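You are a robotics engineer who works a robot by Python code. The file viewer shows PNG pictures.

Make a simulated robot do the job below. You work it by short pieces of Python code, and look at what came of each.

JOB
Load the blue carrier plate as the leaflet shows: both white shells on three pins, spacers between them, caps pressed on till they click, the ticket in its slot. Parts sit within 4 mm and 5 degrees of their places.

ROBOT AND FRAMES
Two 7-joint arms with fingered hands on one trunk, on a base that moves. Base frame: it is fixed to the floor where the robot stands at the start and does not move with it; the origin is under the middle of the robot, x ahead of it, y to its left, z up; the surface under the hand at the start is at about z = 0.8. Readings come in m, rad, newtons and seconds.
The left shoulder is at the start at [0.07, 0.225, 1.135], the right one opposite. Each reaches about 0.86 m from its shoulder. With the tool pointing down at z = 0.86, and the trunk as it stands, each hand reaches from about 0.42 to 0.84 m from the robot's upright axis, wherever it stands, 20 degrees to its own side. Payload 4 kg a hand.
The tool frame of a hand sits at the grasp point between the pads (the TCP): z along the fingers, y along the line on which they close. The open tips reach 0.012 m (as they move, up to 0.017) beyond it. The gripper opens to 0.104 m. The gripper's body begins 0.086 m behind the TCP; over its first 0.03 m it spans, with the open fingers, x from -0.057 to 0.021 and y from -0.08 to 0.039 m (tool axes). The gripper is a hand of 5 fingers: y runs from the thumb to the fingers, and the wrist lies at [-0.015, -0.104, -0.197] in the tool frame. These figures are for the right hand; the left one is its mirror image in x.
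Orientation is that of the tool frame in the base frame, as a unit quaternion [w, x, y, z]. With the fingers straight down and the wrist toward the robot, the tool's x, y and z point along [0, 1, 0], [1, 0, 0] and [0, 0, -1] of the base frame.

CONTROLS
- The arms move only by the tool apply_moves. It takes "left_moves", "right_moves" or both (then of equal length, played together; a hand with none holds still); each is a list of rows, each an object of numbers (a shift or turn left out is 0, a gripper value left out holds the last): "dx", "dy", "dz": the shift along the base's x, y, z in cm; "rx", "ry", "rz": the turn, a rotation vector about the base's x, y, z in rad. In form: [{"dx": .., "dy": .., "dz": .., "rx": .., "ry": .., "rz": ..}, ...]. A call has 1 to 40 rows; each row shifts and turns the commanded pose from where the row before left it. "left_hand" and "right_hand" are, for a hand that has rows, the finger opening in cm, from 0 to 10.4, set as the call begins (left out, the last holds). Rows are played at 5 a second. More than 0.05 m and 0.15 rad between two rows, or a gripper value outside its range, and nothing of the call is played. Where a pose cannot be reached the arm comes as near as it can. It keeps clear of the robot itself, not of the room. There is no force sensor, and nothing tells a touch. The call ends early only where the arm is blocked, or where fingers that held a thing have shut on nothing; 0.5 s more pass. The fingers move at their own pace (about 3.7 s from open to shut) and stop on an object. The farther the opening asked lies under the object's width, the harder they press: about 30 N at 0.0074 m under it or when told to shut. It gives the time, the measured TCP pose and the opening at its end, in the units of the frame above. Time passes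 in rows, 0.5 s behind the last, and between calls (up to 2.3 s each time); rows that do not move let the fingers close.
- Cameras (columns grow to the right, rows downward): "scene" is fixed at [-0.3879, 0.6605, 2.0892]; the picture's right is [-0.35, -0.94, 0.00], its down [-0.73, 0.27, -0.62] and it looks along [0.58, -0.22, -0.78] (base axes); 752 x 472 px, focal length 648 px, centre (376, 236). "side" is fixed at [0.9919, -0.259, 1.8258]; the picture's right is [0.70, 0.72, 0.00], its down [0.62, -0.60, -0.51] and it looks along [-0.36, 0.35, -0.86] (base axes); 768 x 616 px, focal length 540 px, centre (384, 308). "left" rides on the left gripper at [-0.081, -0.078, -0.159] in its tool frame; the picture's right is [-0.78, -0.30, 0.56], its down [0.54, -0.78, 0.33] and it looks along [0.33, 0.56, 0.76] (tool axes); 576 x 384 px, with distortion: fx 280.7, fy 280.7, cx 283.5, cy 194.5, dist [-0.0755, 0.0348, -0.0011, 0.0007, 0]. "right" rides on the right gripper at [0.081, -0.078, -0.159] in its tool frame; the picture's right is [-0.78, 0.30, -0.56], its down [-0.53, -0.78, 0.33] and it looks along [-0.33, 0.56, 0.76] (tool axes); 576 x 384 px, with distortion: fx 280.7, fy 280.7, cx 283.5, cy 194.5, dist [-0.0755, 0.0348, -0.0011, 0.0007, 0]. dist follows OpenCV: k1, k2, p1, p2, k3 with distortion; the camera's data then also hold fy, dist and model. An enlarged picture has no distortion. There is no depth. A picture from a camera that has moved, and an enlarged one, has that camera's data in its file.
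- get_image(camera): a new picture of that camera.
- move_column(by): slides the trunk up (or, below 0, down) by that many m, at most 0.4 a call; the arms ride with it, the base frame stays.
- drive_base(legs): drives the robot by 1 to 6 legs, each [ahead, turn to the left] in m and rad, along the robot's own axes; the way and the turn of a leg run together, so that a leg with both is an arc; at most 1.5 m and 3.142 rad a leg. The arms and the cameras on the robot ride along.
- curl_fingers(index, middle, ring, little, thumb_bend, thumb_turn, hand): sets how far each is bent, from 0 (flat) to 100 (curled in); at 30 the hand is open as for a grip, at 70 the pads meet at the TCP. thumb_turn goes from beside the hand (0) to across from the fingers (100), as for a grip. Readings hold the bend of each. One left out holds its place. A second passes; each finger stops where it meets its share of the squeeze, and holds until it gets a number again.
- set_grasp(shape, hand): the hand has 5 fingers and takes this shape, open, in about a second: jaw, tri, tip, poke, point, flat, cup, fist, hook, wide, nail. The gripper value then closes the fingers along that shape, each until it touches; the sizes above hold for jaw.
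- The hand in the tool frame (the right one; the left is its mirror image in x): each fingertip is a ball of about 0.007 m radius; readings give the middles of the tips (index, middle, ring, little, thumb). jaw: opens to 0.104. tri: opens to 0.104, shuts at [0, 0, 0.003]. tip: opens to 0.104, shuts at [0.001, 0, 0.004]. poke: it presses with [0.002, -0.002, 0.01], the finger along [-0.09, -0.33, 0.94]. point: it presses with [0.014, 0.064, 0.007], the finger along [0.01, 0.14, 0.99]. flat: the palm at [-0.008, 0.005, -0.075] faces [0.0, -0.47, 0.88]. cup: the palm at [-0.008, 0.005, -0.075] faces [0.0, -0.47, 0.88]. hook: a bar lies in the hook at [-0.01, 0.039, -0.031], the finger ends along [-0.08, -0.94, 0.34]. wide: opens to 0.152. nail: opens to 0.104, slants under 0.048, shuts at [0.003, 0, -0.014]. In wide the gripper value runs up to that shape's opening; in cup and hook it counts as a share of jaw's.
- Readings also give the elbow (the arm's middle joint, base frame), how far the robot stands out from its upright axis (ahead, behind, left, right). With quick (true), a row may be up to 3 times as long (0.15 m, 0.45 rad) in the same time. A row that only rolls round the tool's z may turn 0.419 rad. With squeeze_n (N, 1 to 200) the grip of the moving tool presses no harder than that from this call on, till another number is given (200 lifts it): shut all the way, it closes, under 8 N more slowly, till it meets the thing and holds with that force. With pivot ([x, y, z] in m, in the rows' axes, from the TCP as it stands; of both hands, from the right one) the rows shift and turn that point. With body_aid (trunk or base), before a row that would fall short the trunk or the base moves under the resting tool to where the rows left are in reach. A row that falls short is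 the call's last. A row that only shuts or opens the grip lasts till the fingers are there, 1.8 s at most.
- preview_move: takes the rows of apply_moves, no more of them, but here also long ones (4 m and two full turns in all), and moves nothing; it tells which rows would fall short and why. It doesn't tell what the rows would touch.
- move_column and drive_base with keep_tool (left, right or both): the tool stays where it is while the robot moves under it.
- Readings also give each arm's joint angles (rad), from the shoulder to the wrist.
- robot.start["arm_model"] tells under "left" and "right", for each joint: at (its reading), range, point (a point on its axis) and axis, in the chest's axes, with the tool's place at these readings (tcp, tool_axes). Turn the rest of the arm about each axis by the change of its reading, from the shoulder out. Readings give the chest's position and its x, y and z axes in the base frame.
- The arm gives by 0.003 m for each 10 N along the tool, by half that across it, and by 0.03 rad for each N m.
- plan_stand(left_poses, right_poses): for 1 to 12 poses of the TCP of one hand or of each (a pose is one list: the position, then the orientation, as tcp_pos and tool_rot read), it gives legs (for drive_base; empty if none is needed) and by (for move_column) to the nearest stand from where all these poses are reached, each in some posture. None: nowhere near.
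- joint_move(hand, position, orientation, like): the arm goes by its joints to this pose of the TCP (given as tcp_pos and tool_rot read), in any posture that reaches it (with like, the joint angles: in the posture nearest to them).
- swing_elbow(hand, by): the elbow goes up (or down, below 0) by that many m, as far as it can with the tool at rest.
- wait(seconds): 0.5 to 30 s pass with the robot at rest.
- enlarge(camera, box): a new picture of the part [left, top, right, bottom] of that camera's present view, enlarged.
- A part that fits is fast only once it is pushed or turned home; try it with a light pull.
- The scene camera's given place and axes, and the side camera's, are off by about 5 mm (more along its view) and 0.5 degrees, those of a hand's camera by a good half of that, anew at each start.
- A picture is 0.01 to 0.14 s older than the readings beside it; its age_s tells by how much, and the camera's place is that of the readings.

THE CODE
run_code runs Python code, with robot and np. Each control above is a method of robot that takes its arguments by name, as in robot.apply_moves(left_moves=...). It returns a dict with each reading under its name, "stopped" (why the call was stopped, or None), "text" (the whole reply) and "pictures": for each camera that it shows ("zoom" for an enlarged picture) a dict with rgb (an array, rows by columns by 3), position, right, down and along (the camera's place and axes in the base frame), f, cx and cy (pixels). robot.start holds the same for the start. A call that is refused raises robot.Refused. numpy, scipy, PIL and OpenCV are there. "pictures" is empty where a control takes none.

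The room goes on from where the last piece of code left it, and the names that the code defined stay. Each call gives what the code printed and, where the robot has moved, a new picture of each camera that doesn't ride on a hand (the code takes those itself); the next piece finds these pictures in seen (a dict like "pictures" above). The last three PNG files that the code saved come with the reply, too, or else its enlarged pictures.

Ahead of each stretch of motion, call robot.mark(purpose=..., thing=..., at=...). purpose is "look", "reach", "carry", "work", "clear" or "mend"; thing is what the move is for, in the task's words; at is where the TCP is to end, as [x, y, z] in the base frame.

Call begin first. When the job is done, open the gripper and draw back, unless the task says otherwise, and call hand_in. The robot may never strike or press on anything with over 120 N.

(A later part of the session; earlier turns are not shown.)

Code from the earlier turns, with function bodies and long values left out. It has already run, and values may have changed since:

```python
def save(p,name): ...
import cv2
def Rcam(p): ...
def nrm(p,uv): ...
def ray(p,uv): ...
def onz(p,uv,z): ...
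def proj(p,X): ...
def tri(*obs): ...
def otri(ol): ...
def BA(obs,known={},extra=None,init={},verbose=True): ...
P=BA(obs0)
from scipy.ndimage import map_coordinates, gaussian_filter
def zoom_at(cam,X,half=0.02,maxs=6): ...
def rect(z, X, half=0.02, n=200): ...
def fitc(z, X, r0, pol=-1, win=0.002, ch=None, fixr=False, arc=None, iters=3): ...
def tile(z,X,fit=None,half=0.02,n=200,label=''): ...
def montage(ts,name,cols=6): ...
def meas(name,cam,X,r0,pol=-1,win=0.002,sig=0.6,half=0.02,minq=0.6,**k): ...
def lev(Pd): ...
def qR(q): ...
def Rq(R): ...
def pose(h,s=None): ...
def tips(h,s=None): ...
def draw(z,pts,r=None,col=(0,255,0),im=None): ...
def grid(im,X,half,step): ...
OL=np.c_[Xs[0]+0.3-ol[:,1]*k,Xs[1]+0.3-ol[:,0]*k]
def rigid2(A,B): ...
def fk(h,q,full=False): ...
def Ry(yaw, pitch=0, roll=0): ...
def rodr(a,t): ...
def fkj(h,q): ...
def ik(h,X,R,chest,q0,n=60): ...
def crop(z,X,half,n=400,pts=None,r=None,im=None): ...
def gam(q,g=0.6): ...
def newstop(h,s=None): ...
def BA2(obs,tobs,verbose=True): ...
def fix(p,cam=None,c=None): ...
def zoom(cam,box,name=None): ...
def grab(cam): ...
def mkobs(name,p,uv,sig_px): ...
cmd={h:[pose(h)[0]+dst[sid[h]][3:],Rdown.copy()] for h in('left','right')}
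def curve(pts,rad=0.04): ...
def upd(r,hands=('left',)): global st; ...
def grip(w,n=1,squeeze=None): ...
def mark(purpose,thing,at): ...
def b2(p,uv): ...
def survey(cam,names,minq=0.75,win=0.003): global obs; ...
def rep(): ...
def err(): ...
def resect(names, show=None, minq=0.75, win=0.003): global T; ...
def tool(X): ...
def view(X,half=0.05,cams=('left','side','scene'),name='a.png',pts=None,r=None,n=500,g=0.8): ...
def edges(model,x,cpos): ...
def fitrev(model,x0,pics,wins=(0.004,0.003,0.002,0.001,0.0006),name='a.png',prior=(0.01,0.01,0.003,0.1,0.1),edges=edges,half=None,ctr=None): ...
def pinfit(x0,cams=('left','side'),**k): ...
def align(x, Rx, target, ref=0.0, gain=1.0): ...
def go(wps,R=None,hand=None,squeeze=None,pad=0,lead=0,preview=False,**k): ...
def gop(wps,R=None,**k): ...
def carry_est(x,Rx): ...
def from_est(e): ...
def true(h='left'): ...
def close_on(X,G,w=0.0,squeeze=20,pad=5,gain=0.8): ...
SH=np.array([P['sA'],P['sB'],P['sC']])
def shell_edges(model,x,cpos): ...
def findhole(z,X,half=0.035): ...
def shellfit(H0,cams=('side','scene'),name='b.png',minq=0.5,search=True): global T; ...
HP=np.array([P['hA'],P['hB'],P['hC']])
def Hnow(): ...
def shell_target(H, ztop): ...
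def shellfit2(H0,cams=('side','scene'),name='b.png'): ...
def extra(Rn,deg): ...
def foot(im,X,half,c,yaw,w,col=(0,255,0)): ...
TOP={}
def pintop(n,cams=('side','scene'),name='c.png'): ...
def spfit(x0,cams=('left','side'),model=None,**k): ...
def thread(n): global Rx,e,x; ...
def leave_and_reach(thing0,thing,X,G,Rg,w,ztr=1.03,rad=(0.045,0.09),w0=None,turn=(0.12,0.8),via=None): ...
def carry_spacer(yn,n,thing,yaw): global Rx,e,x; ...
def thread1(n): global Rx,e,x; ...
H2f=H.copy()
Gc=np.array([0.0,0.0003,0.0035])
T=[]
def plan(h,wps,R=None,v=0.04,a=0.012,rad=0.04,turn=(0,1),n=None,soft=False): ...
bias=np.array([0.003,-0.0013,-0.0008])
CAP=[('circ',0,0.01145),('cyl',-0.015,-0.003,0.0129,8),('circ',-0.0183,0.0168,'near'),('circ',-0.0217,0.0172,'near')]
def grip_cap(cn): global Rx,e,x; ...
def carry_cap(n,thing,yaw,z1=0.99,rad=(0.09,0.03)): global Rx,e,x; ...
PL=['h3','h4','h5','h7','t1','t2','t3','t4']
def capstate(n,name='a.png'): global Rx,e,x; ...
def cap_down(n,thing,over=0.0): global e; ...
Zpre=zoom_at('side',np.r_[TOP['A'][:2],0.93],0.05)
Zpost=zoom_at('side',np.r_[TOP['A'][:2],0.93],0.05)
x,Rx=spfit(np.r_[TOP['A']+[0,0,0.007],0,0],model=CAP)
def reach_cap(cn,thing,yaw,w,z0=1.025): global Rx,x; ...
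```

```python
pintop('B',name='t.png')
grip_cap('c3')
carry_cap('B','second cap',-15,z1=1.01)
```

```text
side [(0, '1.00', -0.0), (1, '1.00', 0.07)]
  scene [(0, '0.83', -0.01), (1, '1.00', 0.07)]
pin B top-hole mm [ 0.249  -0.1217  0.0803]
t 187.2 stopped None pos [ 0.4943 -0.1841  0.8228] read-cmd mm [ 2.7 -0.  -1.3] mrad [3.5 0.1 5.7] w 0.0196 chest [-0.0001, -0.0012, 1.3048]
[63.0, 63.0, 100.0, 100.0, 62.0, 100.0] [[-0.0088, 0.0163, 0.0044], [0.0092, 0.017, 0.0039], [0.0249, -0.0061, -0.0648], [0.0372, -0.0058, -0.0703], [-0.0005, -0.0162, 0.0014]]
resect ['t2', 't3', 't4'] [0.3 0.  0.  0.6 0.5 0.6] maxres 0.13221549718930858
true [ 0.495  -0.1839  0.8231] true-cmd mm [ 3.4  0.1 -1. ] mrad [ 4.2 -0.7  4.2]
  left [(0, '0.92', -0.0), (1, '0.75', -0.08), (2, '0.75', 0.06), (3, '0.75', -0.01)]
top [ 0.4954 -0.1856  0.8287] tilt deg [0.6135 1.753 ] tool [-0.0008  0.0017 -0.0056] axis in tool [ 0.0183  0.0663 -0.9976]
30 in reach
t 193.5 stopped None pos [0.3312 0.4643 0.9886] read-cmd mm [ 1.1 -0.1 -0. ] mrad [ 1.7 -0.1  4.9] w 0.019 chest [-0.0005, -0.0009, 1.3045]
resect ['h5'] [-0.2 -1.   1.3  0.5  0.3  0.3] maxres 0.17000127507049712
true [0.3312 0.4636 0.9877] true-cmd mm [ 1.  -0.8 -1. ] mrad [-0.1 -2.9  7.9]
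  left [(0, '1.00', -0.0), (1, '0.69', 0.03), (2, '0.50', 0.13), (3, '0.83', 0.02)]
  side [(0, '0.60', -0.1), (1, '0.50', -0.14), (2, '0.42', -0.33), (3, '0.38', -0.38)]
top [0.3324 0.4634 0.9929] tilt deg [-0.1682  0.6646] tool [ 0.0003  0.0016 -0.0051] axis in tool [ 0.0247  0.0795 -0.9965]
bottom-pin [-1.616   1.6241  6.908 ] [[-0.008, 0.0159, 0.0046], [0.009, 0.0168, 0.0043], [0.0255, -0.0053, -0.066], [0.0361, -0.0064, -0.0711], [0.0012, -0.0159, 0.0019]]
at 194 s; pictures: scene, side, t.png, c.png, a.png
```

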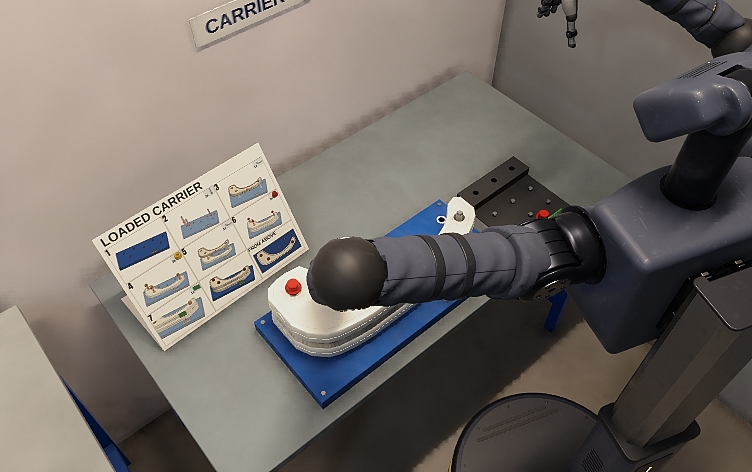

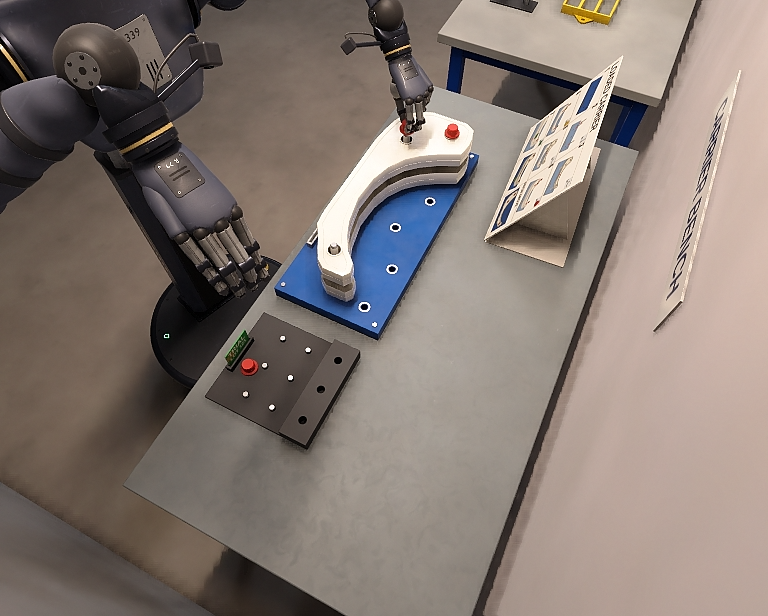

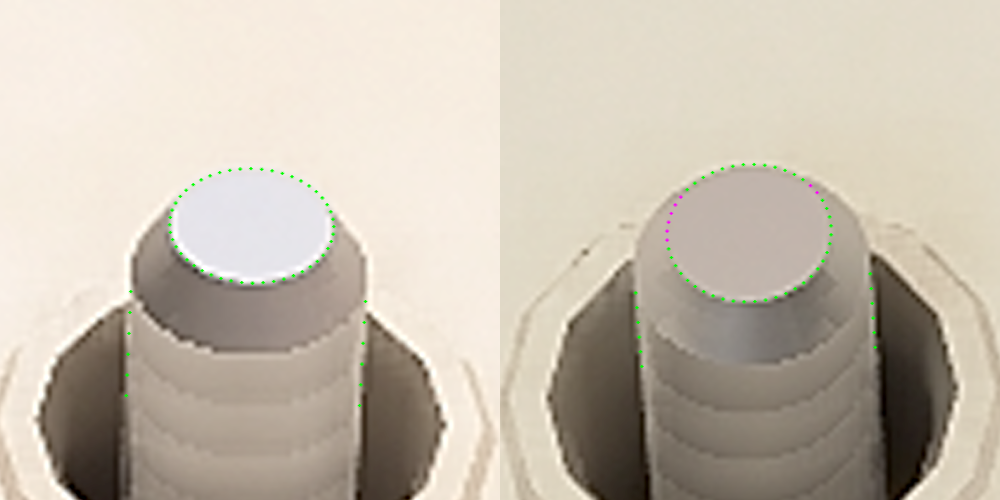

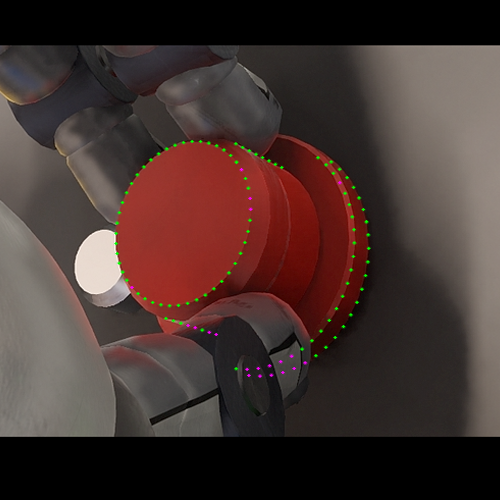

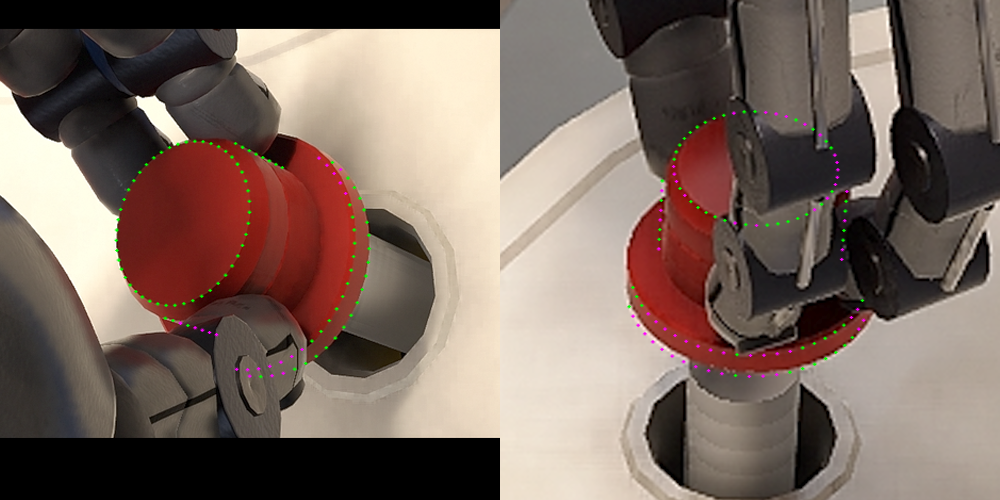

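```python
def shift_mm(za,zb,X,half=0.015):
    a=crop(za,np.array(X),half,120)['rgb'].astype(np.float32).mean(2); b=crop(zb,np.array(X),half,120)['rgb'].astype(np.float32).mean(2)
    ds=np.arange(-16,16.1,0.25); yy,xx=np.mgrid[20:100,20:100]
    c=[np.std(map_coordinates(b,[yy-d,xx],order=1)-a[20:100,20:100]) for d in ds]; return ds[int(np.argmin(c))]*2*half/120*1000
def cap_home(n,thing,Xedge):
    free=true()[0][2]-cmd['left'][0][2]
    cap_down(n,thing,0.001); g=capstate(n); assert g<0.006
    go([cmd['left'][0]+[0,0,-0.0065]],n=3); g=capstate(n); assert g<0.0036
    za=zoom_at('side',Xedge,0.05); give=true()[0][2]-cmd['left'][0][2]
    go([cmd['left'][0]+[0,0,give-free+0.0028]],n=5); g2=capstate(n)
    zb=zoom_at('side',Xedge,0.05); s=shift_mm(za,zb,Xedge); print('cap rose',(g2-g)*1000,'shell edge rose in picture mm',s)
    montage([crop(z,np.array(Xedge),0.05,500)['rgb'] for z in(za,zb)]+[cv2.absdiff(crop(za,np.array(Xedge),0.05,500)['rgb'],crop(zb,np.array(Xedge),0.05,500)['rgb'])*2],'b.png',3)
th,R2,t2,_=rigid2(SH,HP); OLd=(OL+[0.002,-0.001])@R2.T+t2; print(OLd[4:9],OLd[12:16])
cap_home('B','second cap',np.r_[OLd[6],0.946])
```

```text
[[0.3141 0.5739]
 [0.2855 0.5464]
 [0.2693 0.512 ]
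 [0.271  0.4676]
 [0.2812 0.4252]] [[0.3772 0.1542]
 [0.4093 0.1248]
 [0.4491 0.0893]
 [0.4767 0.0845]]
7 in reach
t 195.3 stopped None pos [0.3332 0.4622 0.9649] read-cmd mm [ 1.6 -0.5  2. ] mrad [ 0.3 -0.3  6.5] w 0.0198 chest [-0.0006, -0.0004, 1.3052]
resect ['h5'] [-0.2 -1.3  2.   0.7  0.5  0.4] maxres 0.23133249325818506
true [0.3334 0.4618 0.9645] true-cmd mm [ 1.8 -0.9  1.5] mrad [-0.3 -3.5  7.6]
  left [(0, '0.96', -0.05), (1, '0.75', 0.02), (2, '0.58', 0.03), (3, '0.75', -0.02)]
  side [(0, '0.50', -0.16), (1, '0.19', -0.5), (2, '0.67', -0.25), (3, '0.58', -0.17)]
top [0.3334 0.461  0.9711] tilt deg [-0.6703 -0.3609] tool [-0.0006  0.0007 -0.0067] axis in tool [ 0.0321  0.0669 -0.9972]
CAP gap over shell mm 2.93 off [-0.39 -0.68] give mm 1.5
t 196.6 stopped None pos [0.3323 0.4627 0.9623] read-cmd mm [ 0.7 -0.   5.9] mrad [ 4.3 -2.2  6.6] w 0.0212 chest [-0.0023, -0.0023, 1.3049]
resect ['h5'] [-0.5 -0.4 -0.   0.1 -0.1  0.2] maxres 0.06127692653651318
true [0.3334 0.4617 0.9643] true-cmd mm [ 1.8 -1.   7.9] mrad [ 5.4 -3.7  7.5]
  left [(0, '0.96', 0.04), (1, '0.81', -0.01), (2, '0.58', 0.1), (3, '0.75', -0.04)]
  side [(0, '0.62', -0.01), (1, '0.56', 0.12), (2, '0.75', -0.19), (3, '0.79', -0.24)]
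top [0.334  0.4609 0.9711] tilt deg [-0.2988 -0.1454] tool [-0.0004  0.0013 -0.0067] axis in tool [ 0.0323  0.0709 -0.997 ]
CAP gap over shell mm 2.88 off [ 0.25 -0.78] give mm 7.9
t 197.8 stopped None pos [0.3334 0.4609 0.964 ] read-cmd mm [ 1.8 -1.8 -4.1] mrad [-1.3 -1.5  6.4] w 0.0204 chest [0.0002, -0.001, 1.305]
resect ['h5'] [ 0.4 -0.7  1.8  0.5  0.6  0.1] maxres 0.18908251863111736
true [0.3345 0.4606 0.9652] true-cmd mm [ 2.9 -2.1 -2.9] mrad [-1.5 -3.   7.1]
  left [(0, '0.96', -0.03), (1, '0.81', -0.06), (2, '0.71', 0.02), (3, '0.71', -0.06)]
  side [(0, '0.35', -0.15), (1, '0.38', -0.12), (2, '0.46', -0.31), (3, '0.46', 0.02)]
top [0.3347 0.4594 0.9713] tilt deg [-0.2513  0.1084] tool [-0.001   0.0009 -0.0061] axis in tool [ 0.0258  0.0765 -0.9967]
CAP gap over shell mm 3.11 off [ 0.91 -2.32] give mm -2.9
cap rose 0.22840375070309893 shell edge rose in picture mm 1.6250000000000002
at 198 s; pictures: scene, side, a.png, b.png
```

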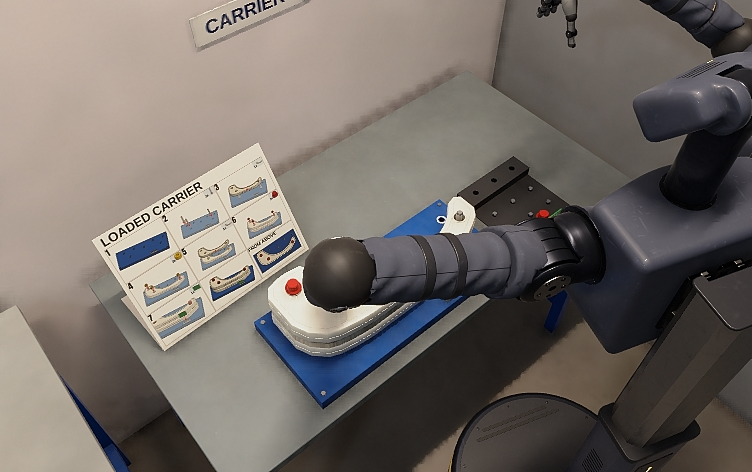

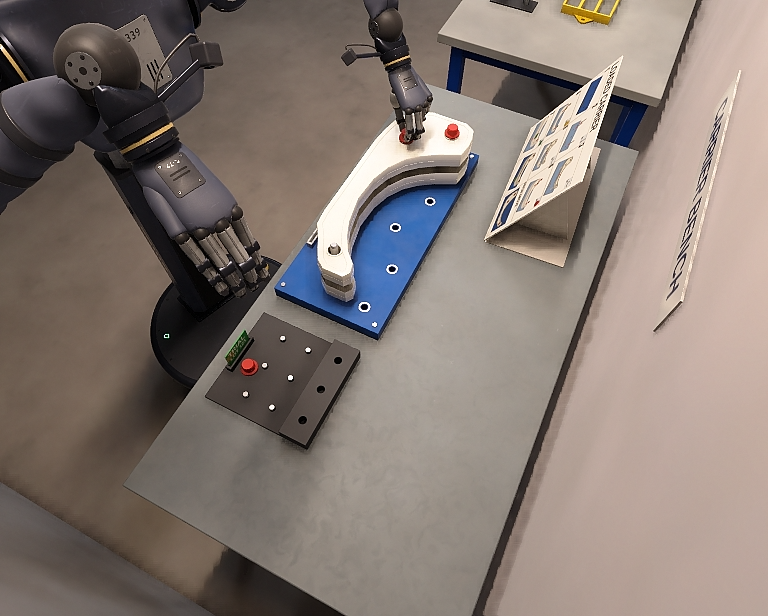

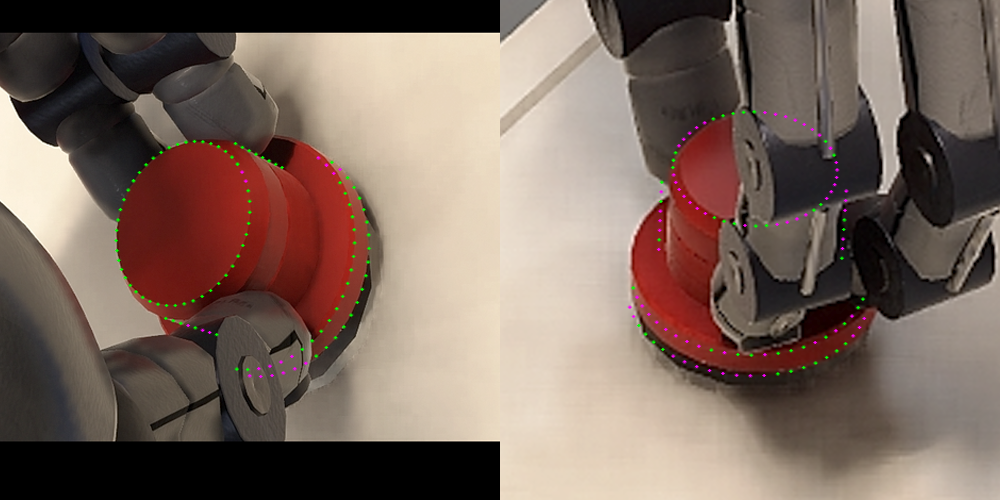

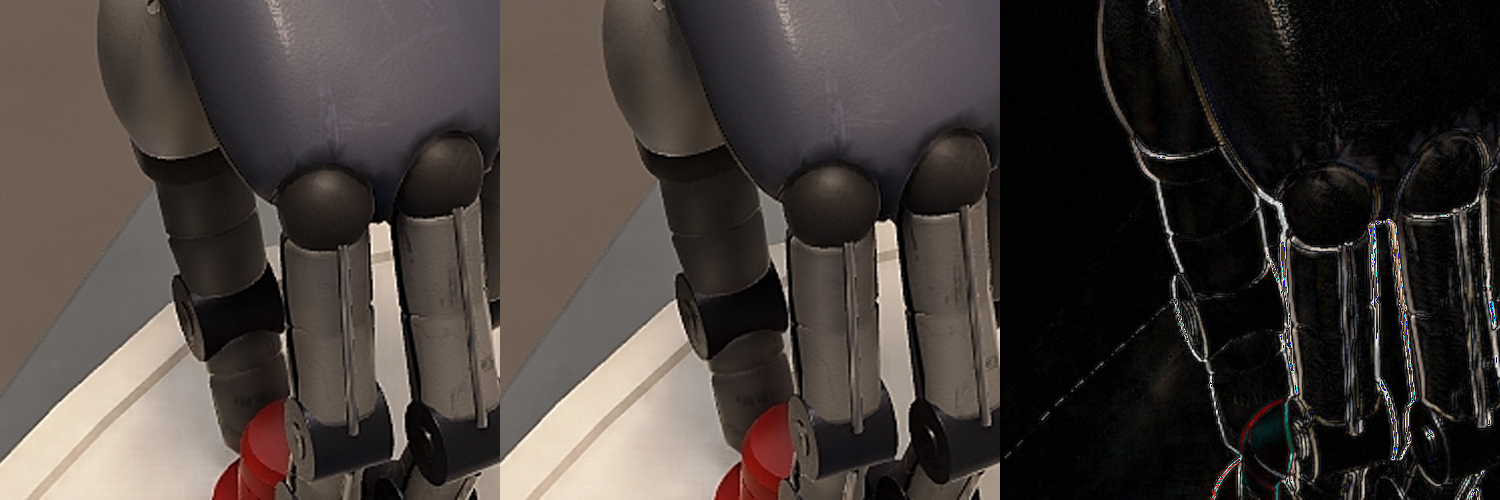

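```python
Xe=np.r_[OLd[8],0.946]; za=zoom_at('side',Xe,0.05); g=x[2]
go([cmd['left'][0]+[0,0.0007,0.002]],n=2); capstate('B')
zb=zoom_at('side',Xe,0.05); print('cap rose',(x[2]-g)*1000,'edge',shift_mm(za,zb,Xe,0.01))
montage([za['rgb'],cv2.absdiff(za['rgb'],zb['rgb'])],'b.png',2)
```

```text
t 198.4 stopped None pos [0.3335 0.4618 0.9659] read-cmd mm [ 1.9 -1.6 -4.2] mrad [-1.3 -1.5  6.4] w 0.0204 chest [0.0004, -0.0008, 1.3051]
resect ['h5'] [-0.7 -0.9  0.5  0.3 -0.1  0.4] maxres 0.10282413011208913
true [0.3338 0.4634 0.9672] true-cmd mm [ 2.1 -0.  -2.9] mrad [-4.1 -1.9  6.4]
  left [(0, '0.96', 0.04), (1, '0.75', -0.02), (2, '0.67', 0.13), (3, '0.75', 0.03)]
  side [(0, '0.56', -0.0), (1, '0.62', 0.02), (2, '0.79', 0.01), (3, '0.92', -0.01)]
top [0.3347 0.4624 0.9717] tilt deg [-0.9972  0.1494] tool [-0.0006  0.0015 -0.0044] axis in tool [ 0.0358  0.0735 -0.9967]
CAP gap over shell mm 3.5 off [0.96 0.72] give mm -2.9
cap rose 0.38642233537111714 edge -0.08333333333333333
at 198 s; pictures: scene, side, a.png, b.png
```

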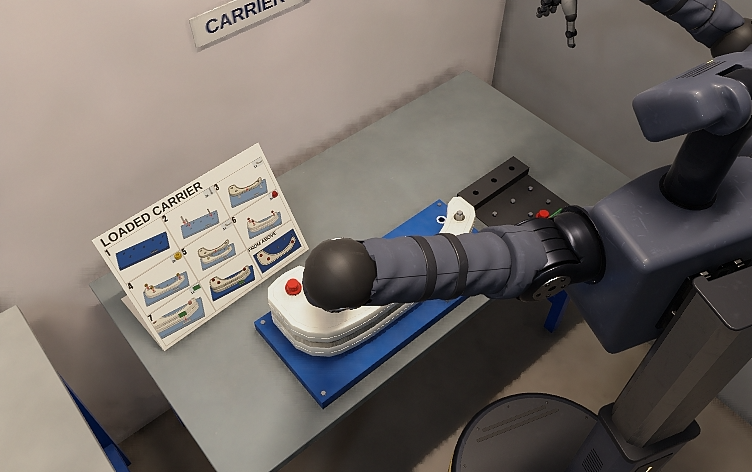

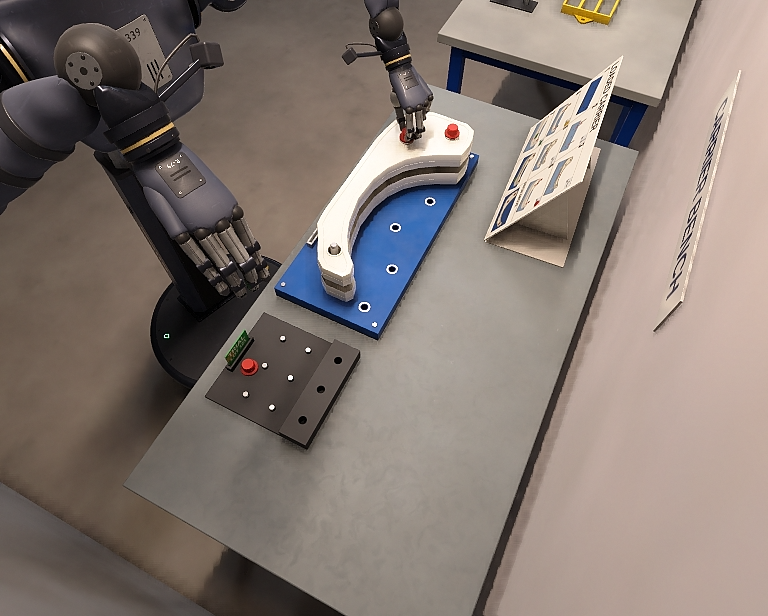

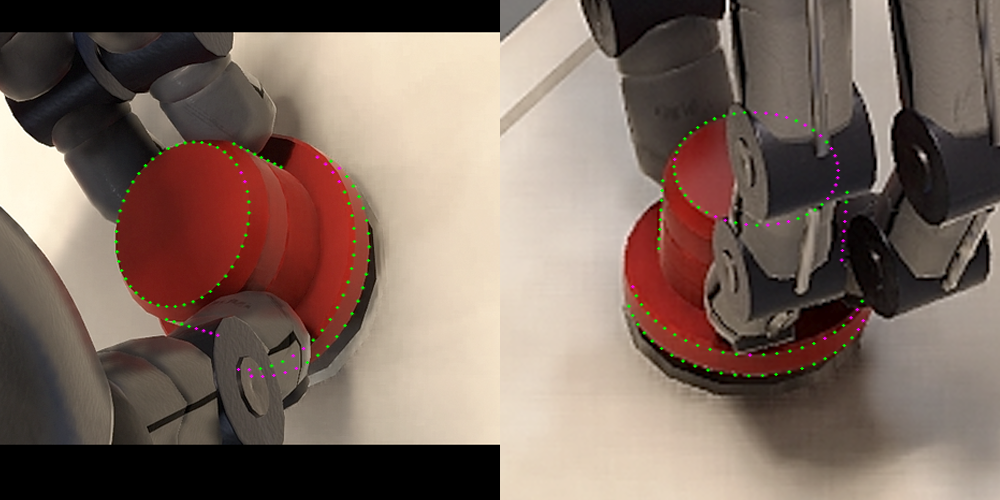

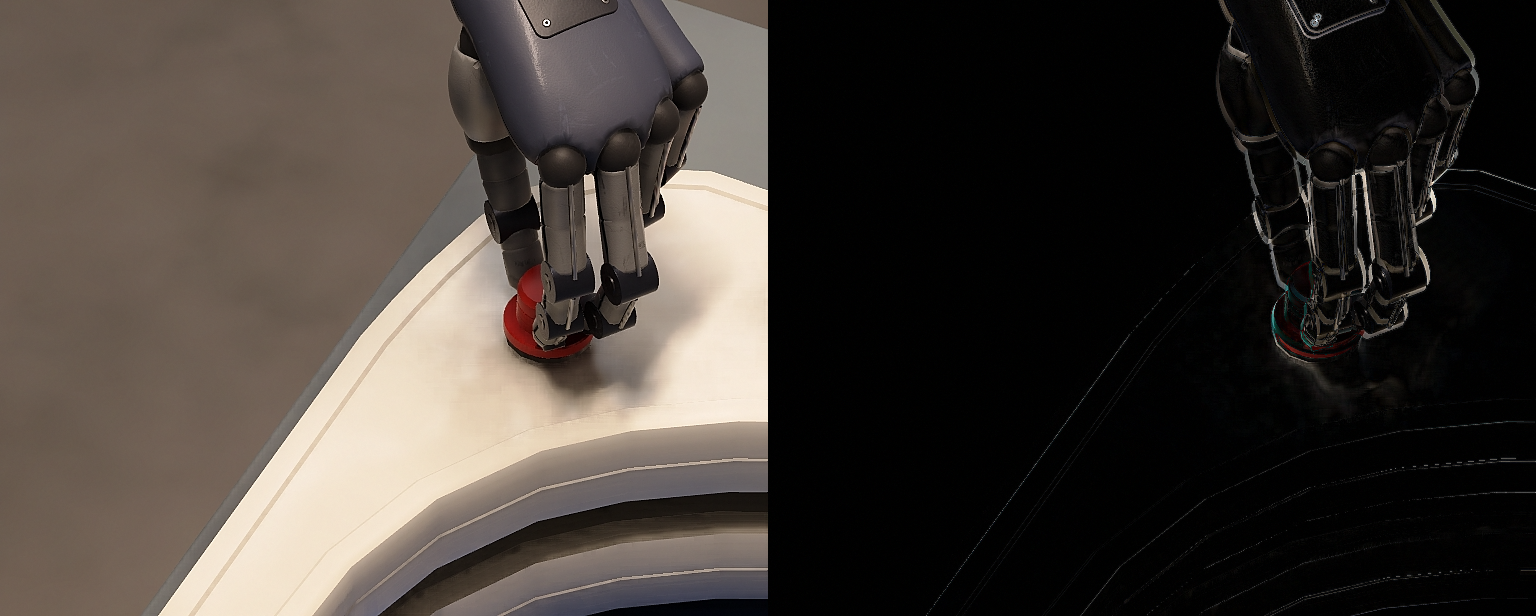

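```python
def reg(za,zb,box):
    a=za['rgb'].astype(np.float32); b=zb['rgb'].astype(np.float32); l,t,r,bt=box; yy,xx=np.mgrid[t:bt,l:r]; best=None
    for dy in np.arange(-7,7.1,0.25):
        for dx in np.arange(-5,5.1,0.25):
            c=sum(np.mean((map_coordinates(b[...,k],[yy+dy,xx+dx],order=1)-a[t:bt,l:r,k])**2) for k in(0,1))
            if best is None or c<best[0]: best=(c,dx,dy)
    return best
p=fix(za); sc=p['f']/((TOP['B']-p['position'])@p['along']); print('px/mm',sc/1000,[ (proj(p,TOP['B']+d*0.001)-proj(p,TOP['B'])).round(2) for d in np.eye(3)])
for n,b in dict(screw=(535,10,560,30),knuckle=(535,140,590,190),cap=(500,295,530,345),captop=(512,262,540,300),shell_far=(680,160,760,200),shell_near=(520,450,680,490),lower=(520,560,700,600)).items(): print(n,reg(za,zb,b))
resect(['h5','h4','h7','h3'],minq=0.4,show='t.png')
for dz in(-0.001,0,0.001,0.002):
    x_,_=spfit(x+[0,0,dz,0,0],model=CAP,wins=(0.001,0.0007,0.0005))
view(TOP['B'],0.03,name='b.png',n=500);
```

```text
px/mm 2.601340214572171 [array([1.86, 1.3 ]), array([ 1.82, -1.26]), array([ 0.1 , -2.05])]
screw (np.float32(737.8744), np.float64(3.25), np.float64(-5.75))
knuckle (np.float32(289.50565), np.float64(3.25), np.float64(-5.5))
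cap (np.float32(309.01422), np.float64(2.75), np.float64(-3.75))
captop (np.float32(66.33006), np.float64(3.25), np.float64(-4.0))
shell_far (np.float32(179.55048), np.float64(0.75), np.float64(-0.75))
shell_near (np.float32(58.871544), np.float64(1.25), np.float64(0.0))
lower (np.float32(55.745148), np.float64(-1.75), np.float64(0.0))
resect ['h5'] [-0.7 -0.9  0.5  0.3 -0.1  0.4] maxres 0.10530581890683122
true [0.3338 0.4634 0.9672] true-cmd mm [ 2.1 -0.  -2.9] mrad [-4.1 -1.9  6.4]
  left [(0, '0.94', 0.03), (1, '0.69', -0.02), (2, '0.58', 0.09), (3, '0.75', 0.05)]
  side [(0, '0.65', -0.04), (1, '0.69', 0.02), (2, '0.75', -0.01), (3, '0.92', -0.02)]
top [0.3348 0.4624 0.9717] tilt deg [-0.9414  0.1472] tool [-0.0006  0.0016 -0.0044] axis in tool [ 0.0348  0.0737 -0.9967]
  left [(0, '0.96', 0.03), (1, '0.75', 0.02), (2, '0.62', 0.09), (3, '0.79', 0.04)]
  side [(0, '0.67', -0.02), (1, '0.88', 0.01), (2, '0.71', -0.02), (3, '0.92', 0.01)]
top [0.3347 0.4624 0.9717] tilt deg [-0.8165  0.2465] tool [-0.0006  0.0015 -0.0044] axis in tool [ 0.0331  0.076  -0.9966]
  left [(0, '0.98', 0.03), (1, '0.81', 0.03), (2, '0.62', 0.08), (3, '0.83', 0.02)]
  side [(0, '0.60', -0.01), (1, '0.75', -0.02), (2, '0.79', -0.02), (3, '0.92', 0.04)]
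top [0.3347 0.4624 0.9718] tilt deg [-0.8212  0.3039] tool [-0.0006  0.0015 -0.0045] axis in tool [ 0.0335  0.0769 -0.9965]
  left [(0, '0.96', -0.03), (1, '0.94', -0.06), (2, '0.46', -0.08), (3, '0.33', 0.01)]
  side [(0, '0.65', -0.12), (1, '0.56', 0.04), (2, '0.62', -0.04), (3, '0.88', 0.0)]
top [0.3347 0.4624 0.9719] tilt deg [-1.0121 -0.6369] tool [-0.0006  0.0015 -0.0046] axis in tool [ 0.0326  0.0602 -0.9977]
at 198 s; pictures: t.png, a.png, b.png
```

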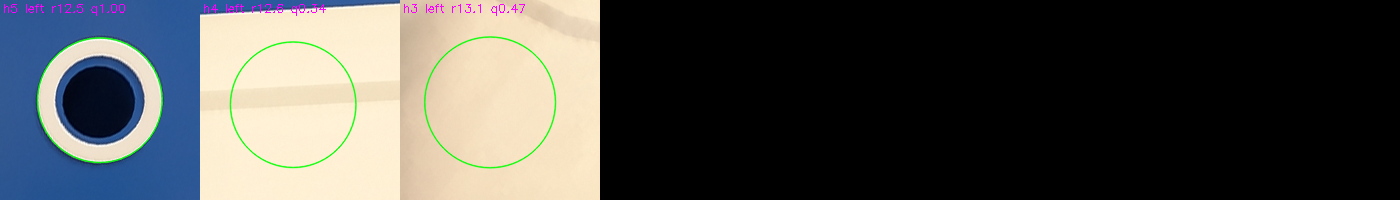

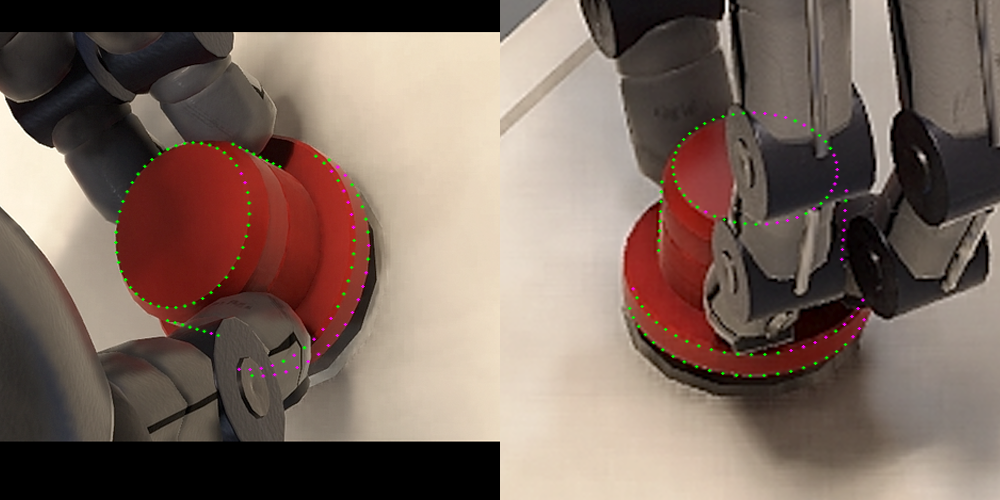

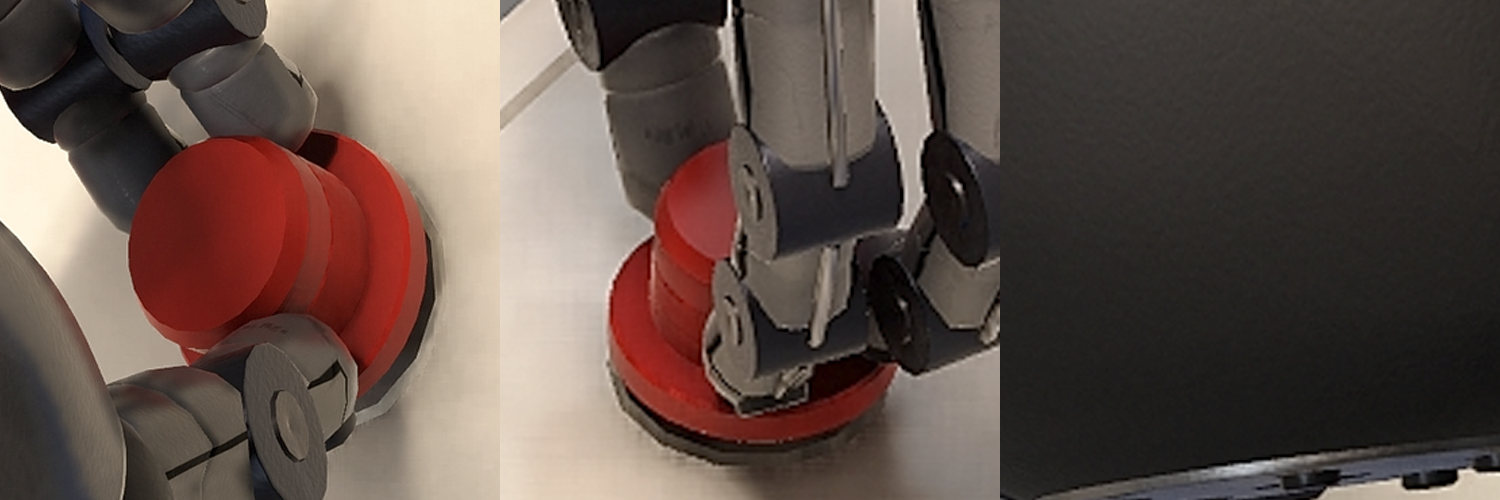

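```python
za=zb; g=x[2]
go([cmd['left'][0]+[0,-0.0003,0.0025]],n=2); capstate('B')
zb=zoom_at('side',Xe,0.05); print('cap rose',(x[2]-g)*1000)
for n,b in dict(knuckle=(538,135,593,185),cap=(503,291,533,341),shell_far=(680,160,760,200),shell_near=(520,450,680,490),lower=(520,560,700,600)).items(): print(n,reg(za,zb,b))
montage([za['rgb'],cv2.absdiff(za['rgb'],zb['rgb'])],'b.png',2)
```

```text
t 199.0 stopped None pos [0.3328 0.464  0.9688] read-cmd mm [ 1.2  0.9 -3.8] mrad [-1.3 -1.5  6.4] w 0.0203 chest [0.0005, -0.0009, 1.3051]
resect ['h5'] [-0.4 -1.8  2.8  1.   0.5  0.6] maxres 0.3019217056711432
true [0.3339 0.4633 0.97  ] true-cmd mm [ 2.2  0.2 -2.5] mrad [-3.1 -1.   8.4]
  left [(0, '1.00', 0.04), (1, '0.81', 0.02), (2, '0.54', 0.15), (3, '0.79', 0.08)]
  side [(0, '0.62', -0.03), (1, '0.50', -0.04), (2, '0.79', -0.07), (3, '0.96', -0.01)]
top [0.3353 0.4622 0.974 ] tilt deg [-0.8347  0.4094] tool [-0.0006  0.0019 -0.0038] axis in tool [ 0.035   0.0775 -0.9964]
CAP gap over shell mm 5.78 off [1.49 0.51] give mm -2.5
cap rose 2.278652159983019
knuckle (np.float32(108.595825), np.float64(1.0), np.float64(-5.5))
cap (np.float32(148.15584), np.float64(0.75), np.float64(-3.75))
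shell_far (np.float32(114.7263), np.float64(0.75), np.float64(-4.5))
shell_near (np.float32(74.07797), np.float64(2.75), np.float64(-3.0))
lower (np.float32(37.41285), np.float64(0.5), np.float64(-3.0))
at 199 s; pictures: scene, side, a.png, b.png
```

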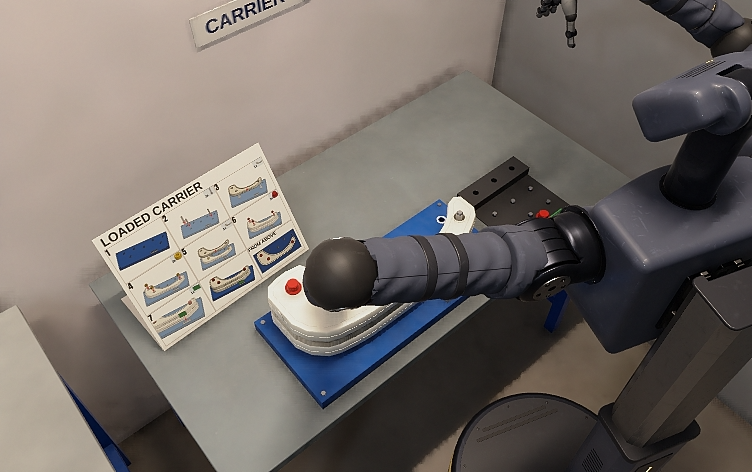

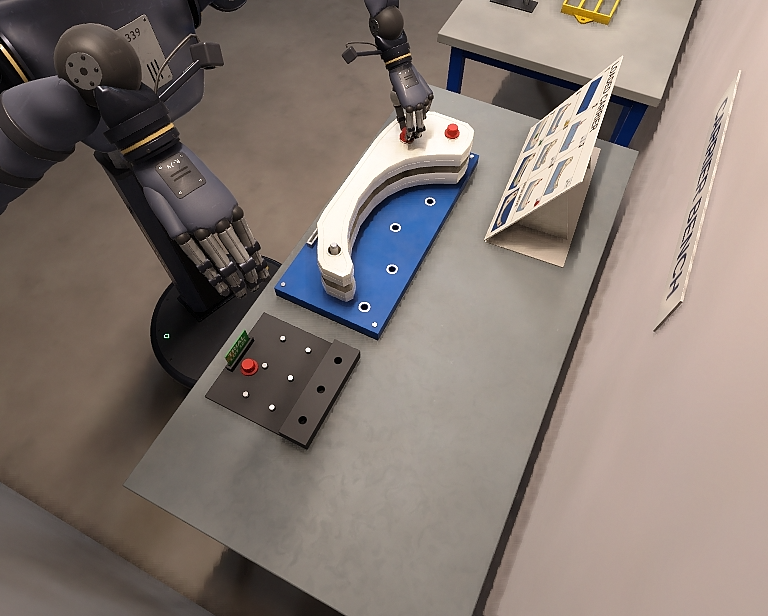

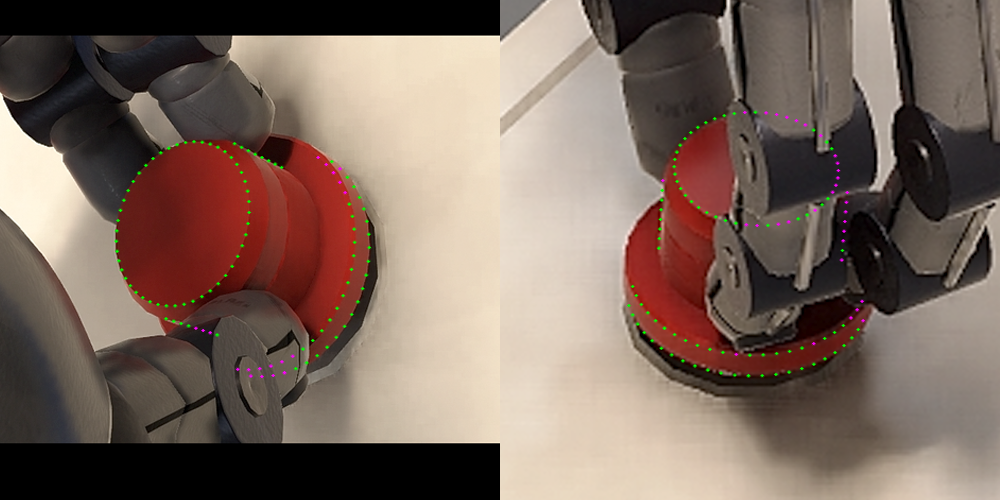

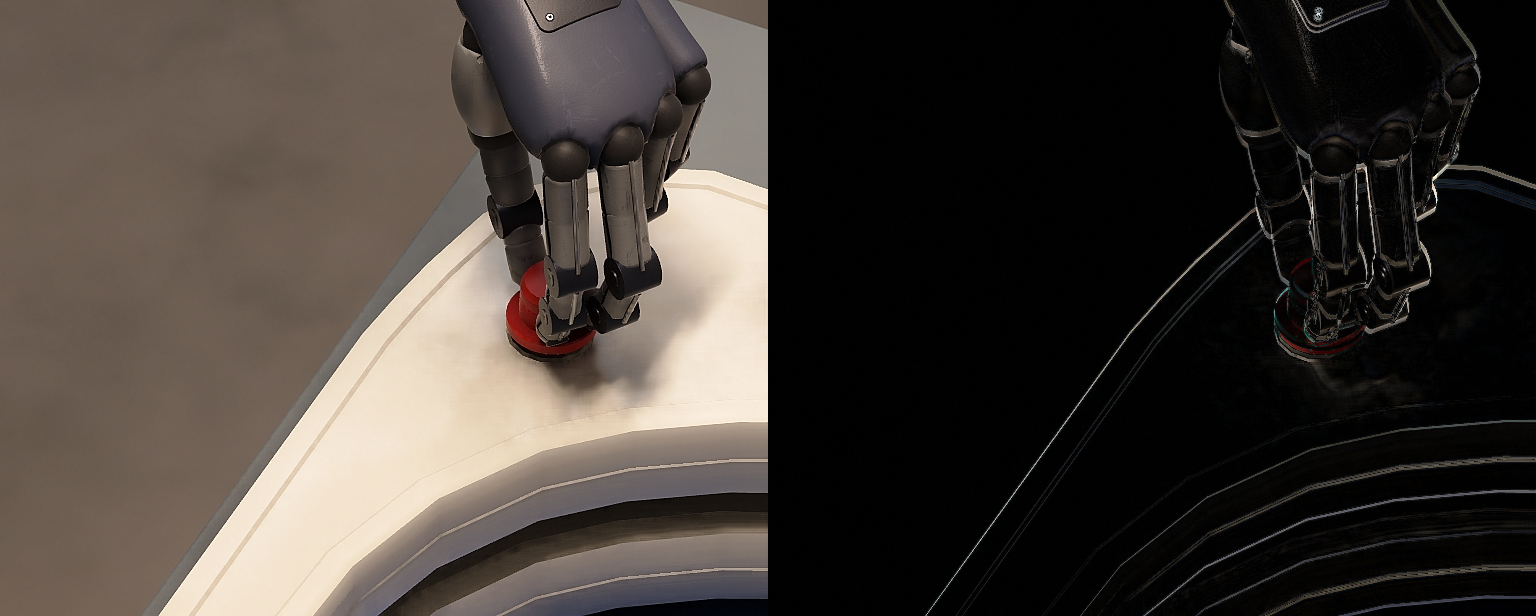

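```python
go([cmd['left'][0]+[-0.0008,-0.0002,-0.0092]],n=4); capstate('B')
mark('clear','second cap',cmd['left'][0]+[0,0,0.04])
go([cmd['left'][0]+[0,0,0.003]],hand=4.2,n=1,pad=3)
resect(PL); x,Rx=spfit(np.r_[TOP['B']+[0,0,0.007],0,0],model=CAP,name='c.png'); print(x[:3]-TOP['B'])
assert x[2]-TOP['B'][2]<0.0078
reach_cap('c2','third cap',-66,4.2,z0=1.02)
```

```text
t 200.0 stopped None pos [0.3346 0.4618 0.9652] read-cmd mm [ 3.8 -1.1  1.8] mrad [-1.6 -4.3  6.4] w 0.0203 chest [-0.0002, -0.0001, 1.305]
resect ['h5'] [-0.5 -0.7  0.6  0.3  0.   0.3] maxres 0.09645970573637919
true [0.3344 0.4614 0.9651] true-cmd mm [ 3.6 -1.5  1.7] mrad [ 0.  -5.6  6.3]
  left [(0, '0.96', -0.02), (1, '0.88', -0.01), (2, '0.62', 0.05), (3, '0.75', 0.01)]
  side [(0, '0.56', -0.14), (1, '0.56', -0.23), (2, '0.71', -0.25), (3, '0.58', -0.11)]
top [0.3352 0.4601 0.9711] tilt deg [-0.3176  0.2373] tool [-0.0009  0.0016 -0.006 ] axis in tool [ 0.0296  0.0805 -0.9963]
CAP gap over shell mm 2.95 off [ 1.43 -1.63] give mm 1.7
t 201.3 stopped None pos [0.3349 0.4614 0.9655] read-cmd mm [ 4.1 -1.5 -0.9] mrad [-1.3 -1.5  6.4] w 0.0416 chest [-0.0006, 0.0009, 1.3057]
resect ['h5'] [-1.3 -2.   1.4  0.8  0.   0.8] maxres 0.22106003464611446
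true [0.3348 0.4612 0.965 ] true-cmd mm [ 3.9 -1.7 -1.3] mrad [-4.1 -3.5  6.6]
  left [(0, '0.96', -0.01), (1, '1.00', 0.07), (2, '0.75', 0.09), (3, '0.83', -0.08)]
  side [(0, '0.69', -0.1), (1, '0.50', -0.3), (2, '0.29', -0.35), (3, '0.42', -0.13)]
top [0.3332 0.4616 0.9707] tilt deg [-0.7815 -0.1077] tool [ 0.0001 -0.0012 -0.0057] axis in tool [ 0.0314  0.0716 -0.9969]
[-0.0006 -0.0001  0.0067]
still there [0.0149 0.0258 0.    ]
29 left hand would fall short: row 12, 13, 14, 15, 16, 17, 18, 19, 20, 21, 22, 23, 24, 25, 26, 27, 28 (row 12: joint 2, 5 at its end (1 is at the shoulder); short by 0.029 m and 0.052 rad; another posture of the arm reaches the last pose; with body_aid the robot looks for a place from which the rows are in reach)
left fingertips at the last pose, as now bent (base frame): [[0.478, -0.164, 0.819], [0.494, -0.157, 0.819], [0.493, -0.116, 0.881], [0.503, -0.11, 0.886], [0.463, -0.108, 0.818]]
Traceback (most recent call last):
  File "code82", line 7, in <module>
    reach_cap('c2','third cap',-66,4.2,z0=1.02)
    ~~~~~~~~~^^^^^^^^^^^^^^^^^^^^^^^^^^^^^^^^^^
  File "code76", line 7, in reach_cap
    gop([np.r_[c0[:2],z0],np.r_[tgt[:2],1.0],tgt],Rg,a=0.007,rad=[0.035,0.11],turn=(0.08,0.78),hand=w,soft=True)
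    ~~~^^^^^^^^^^^^^^^^^^^^^^^^^^^^^^^^^^^^^^^^^^^^^^^^^^^^^^^^^^^^^^^^^^^^^^^^^^^^^^^^^^^^^^^^^^^^^^^^^^^^^^^^^
  File "code28", line 11, in gop
    assert go(wps,R,preview=True,**k); r=go(wps,R,**k); assert not r['stopped']; return r
           ~~^^^^^^^^^^^^^^^^^^^^^^^^
AssertionError
at 201 s; pictures: scene, side, a.png, c.png
```

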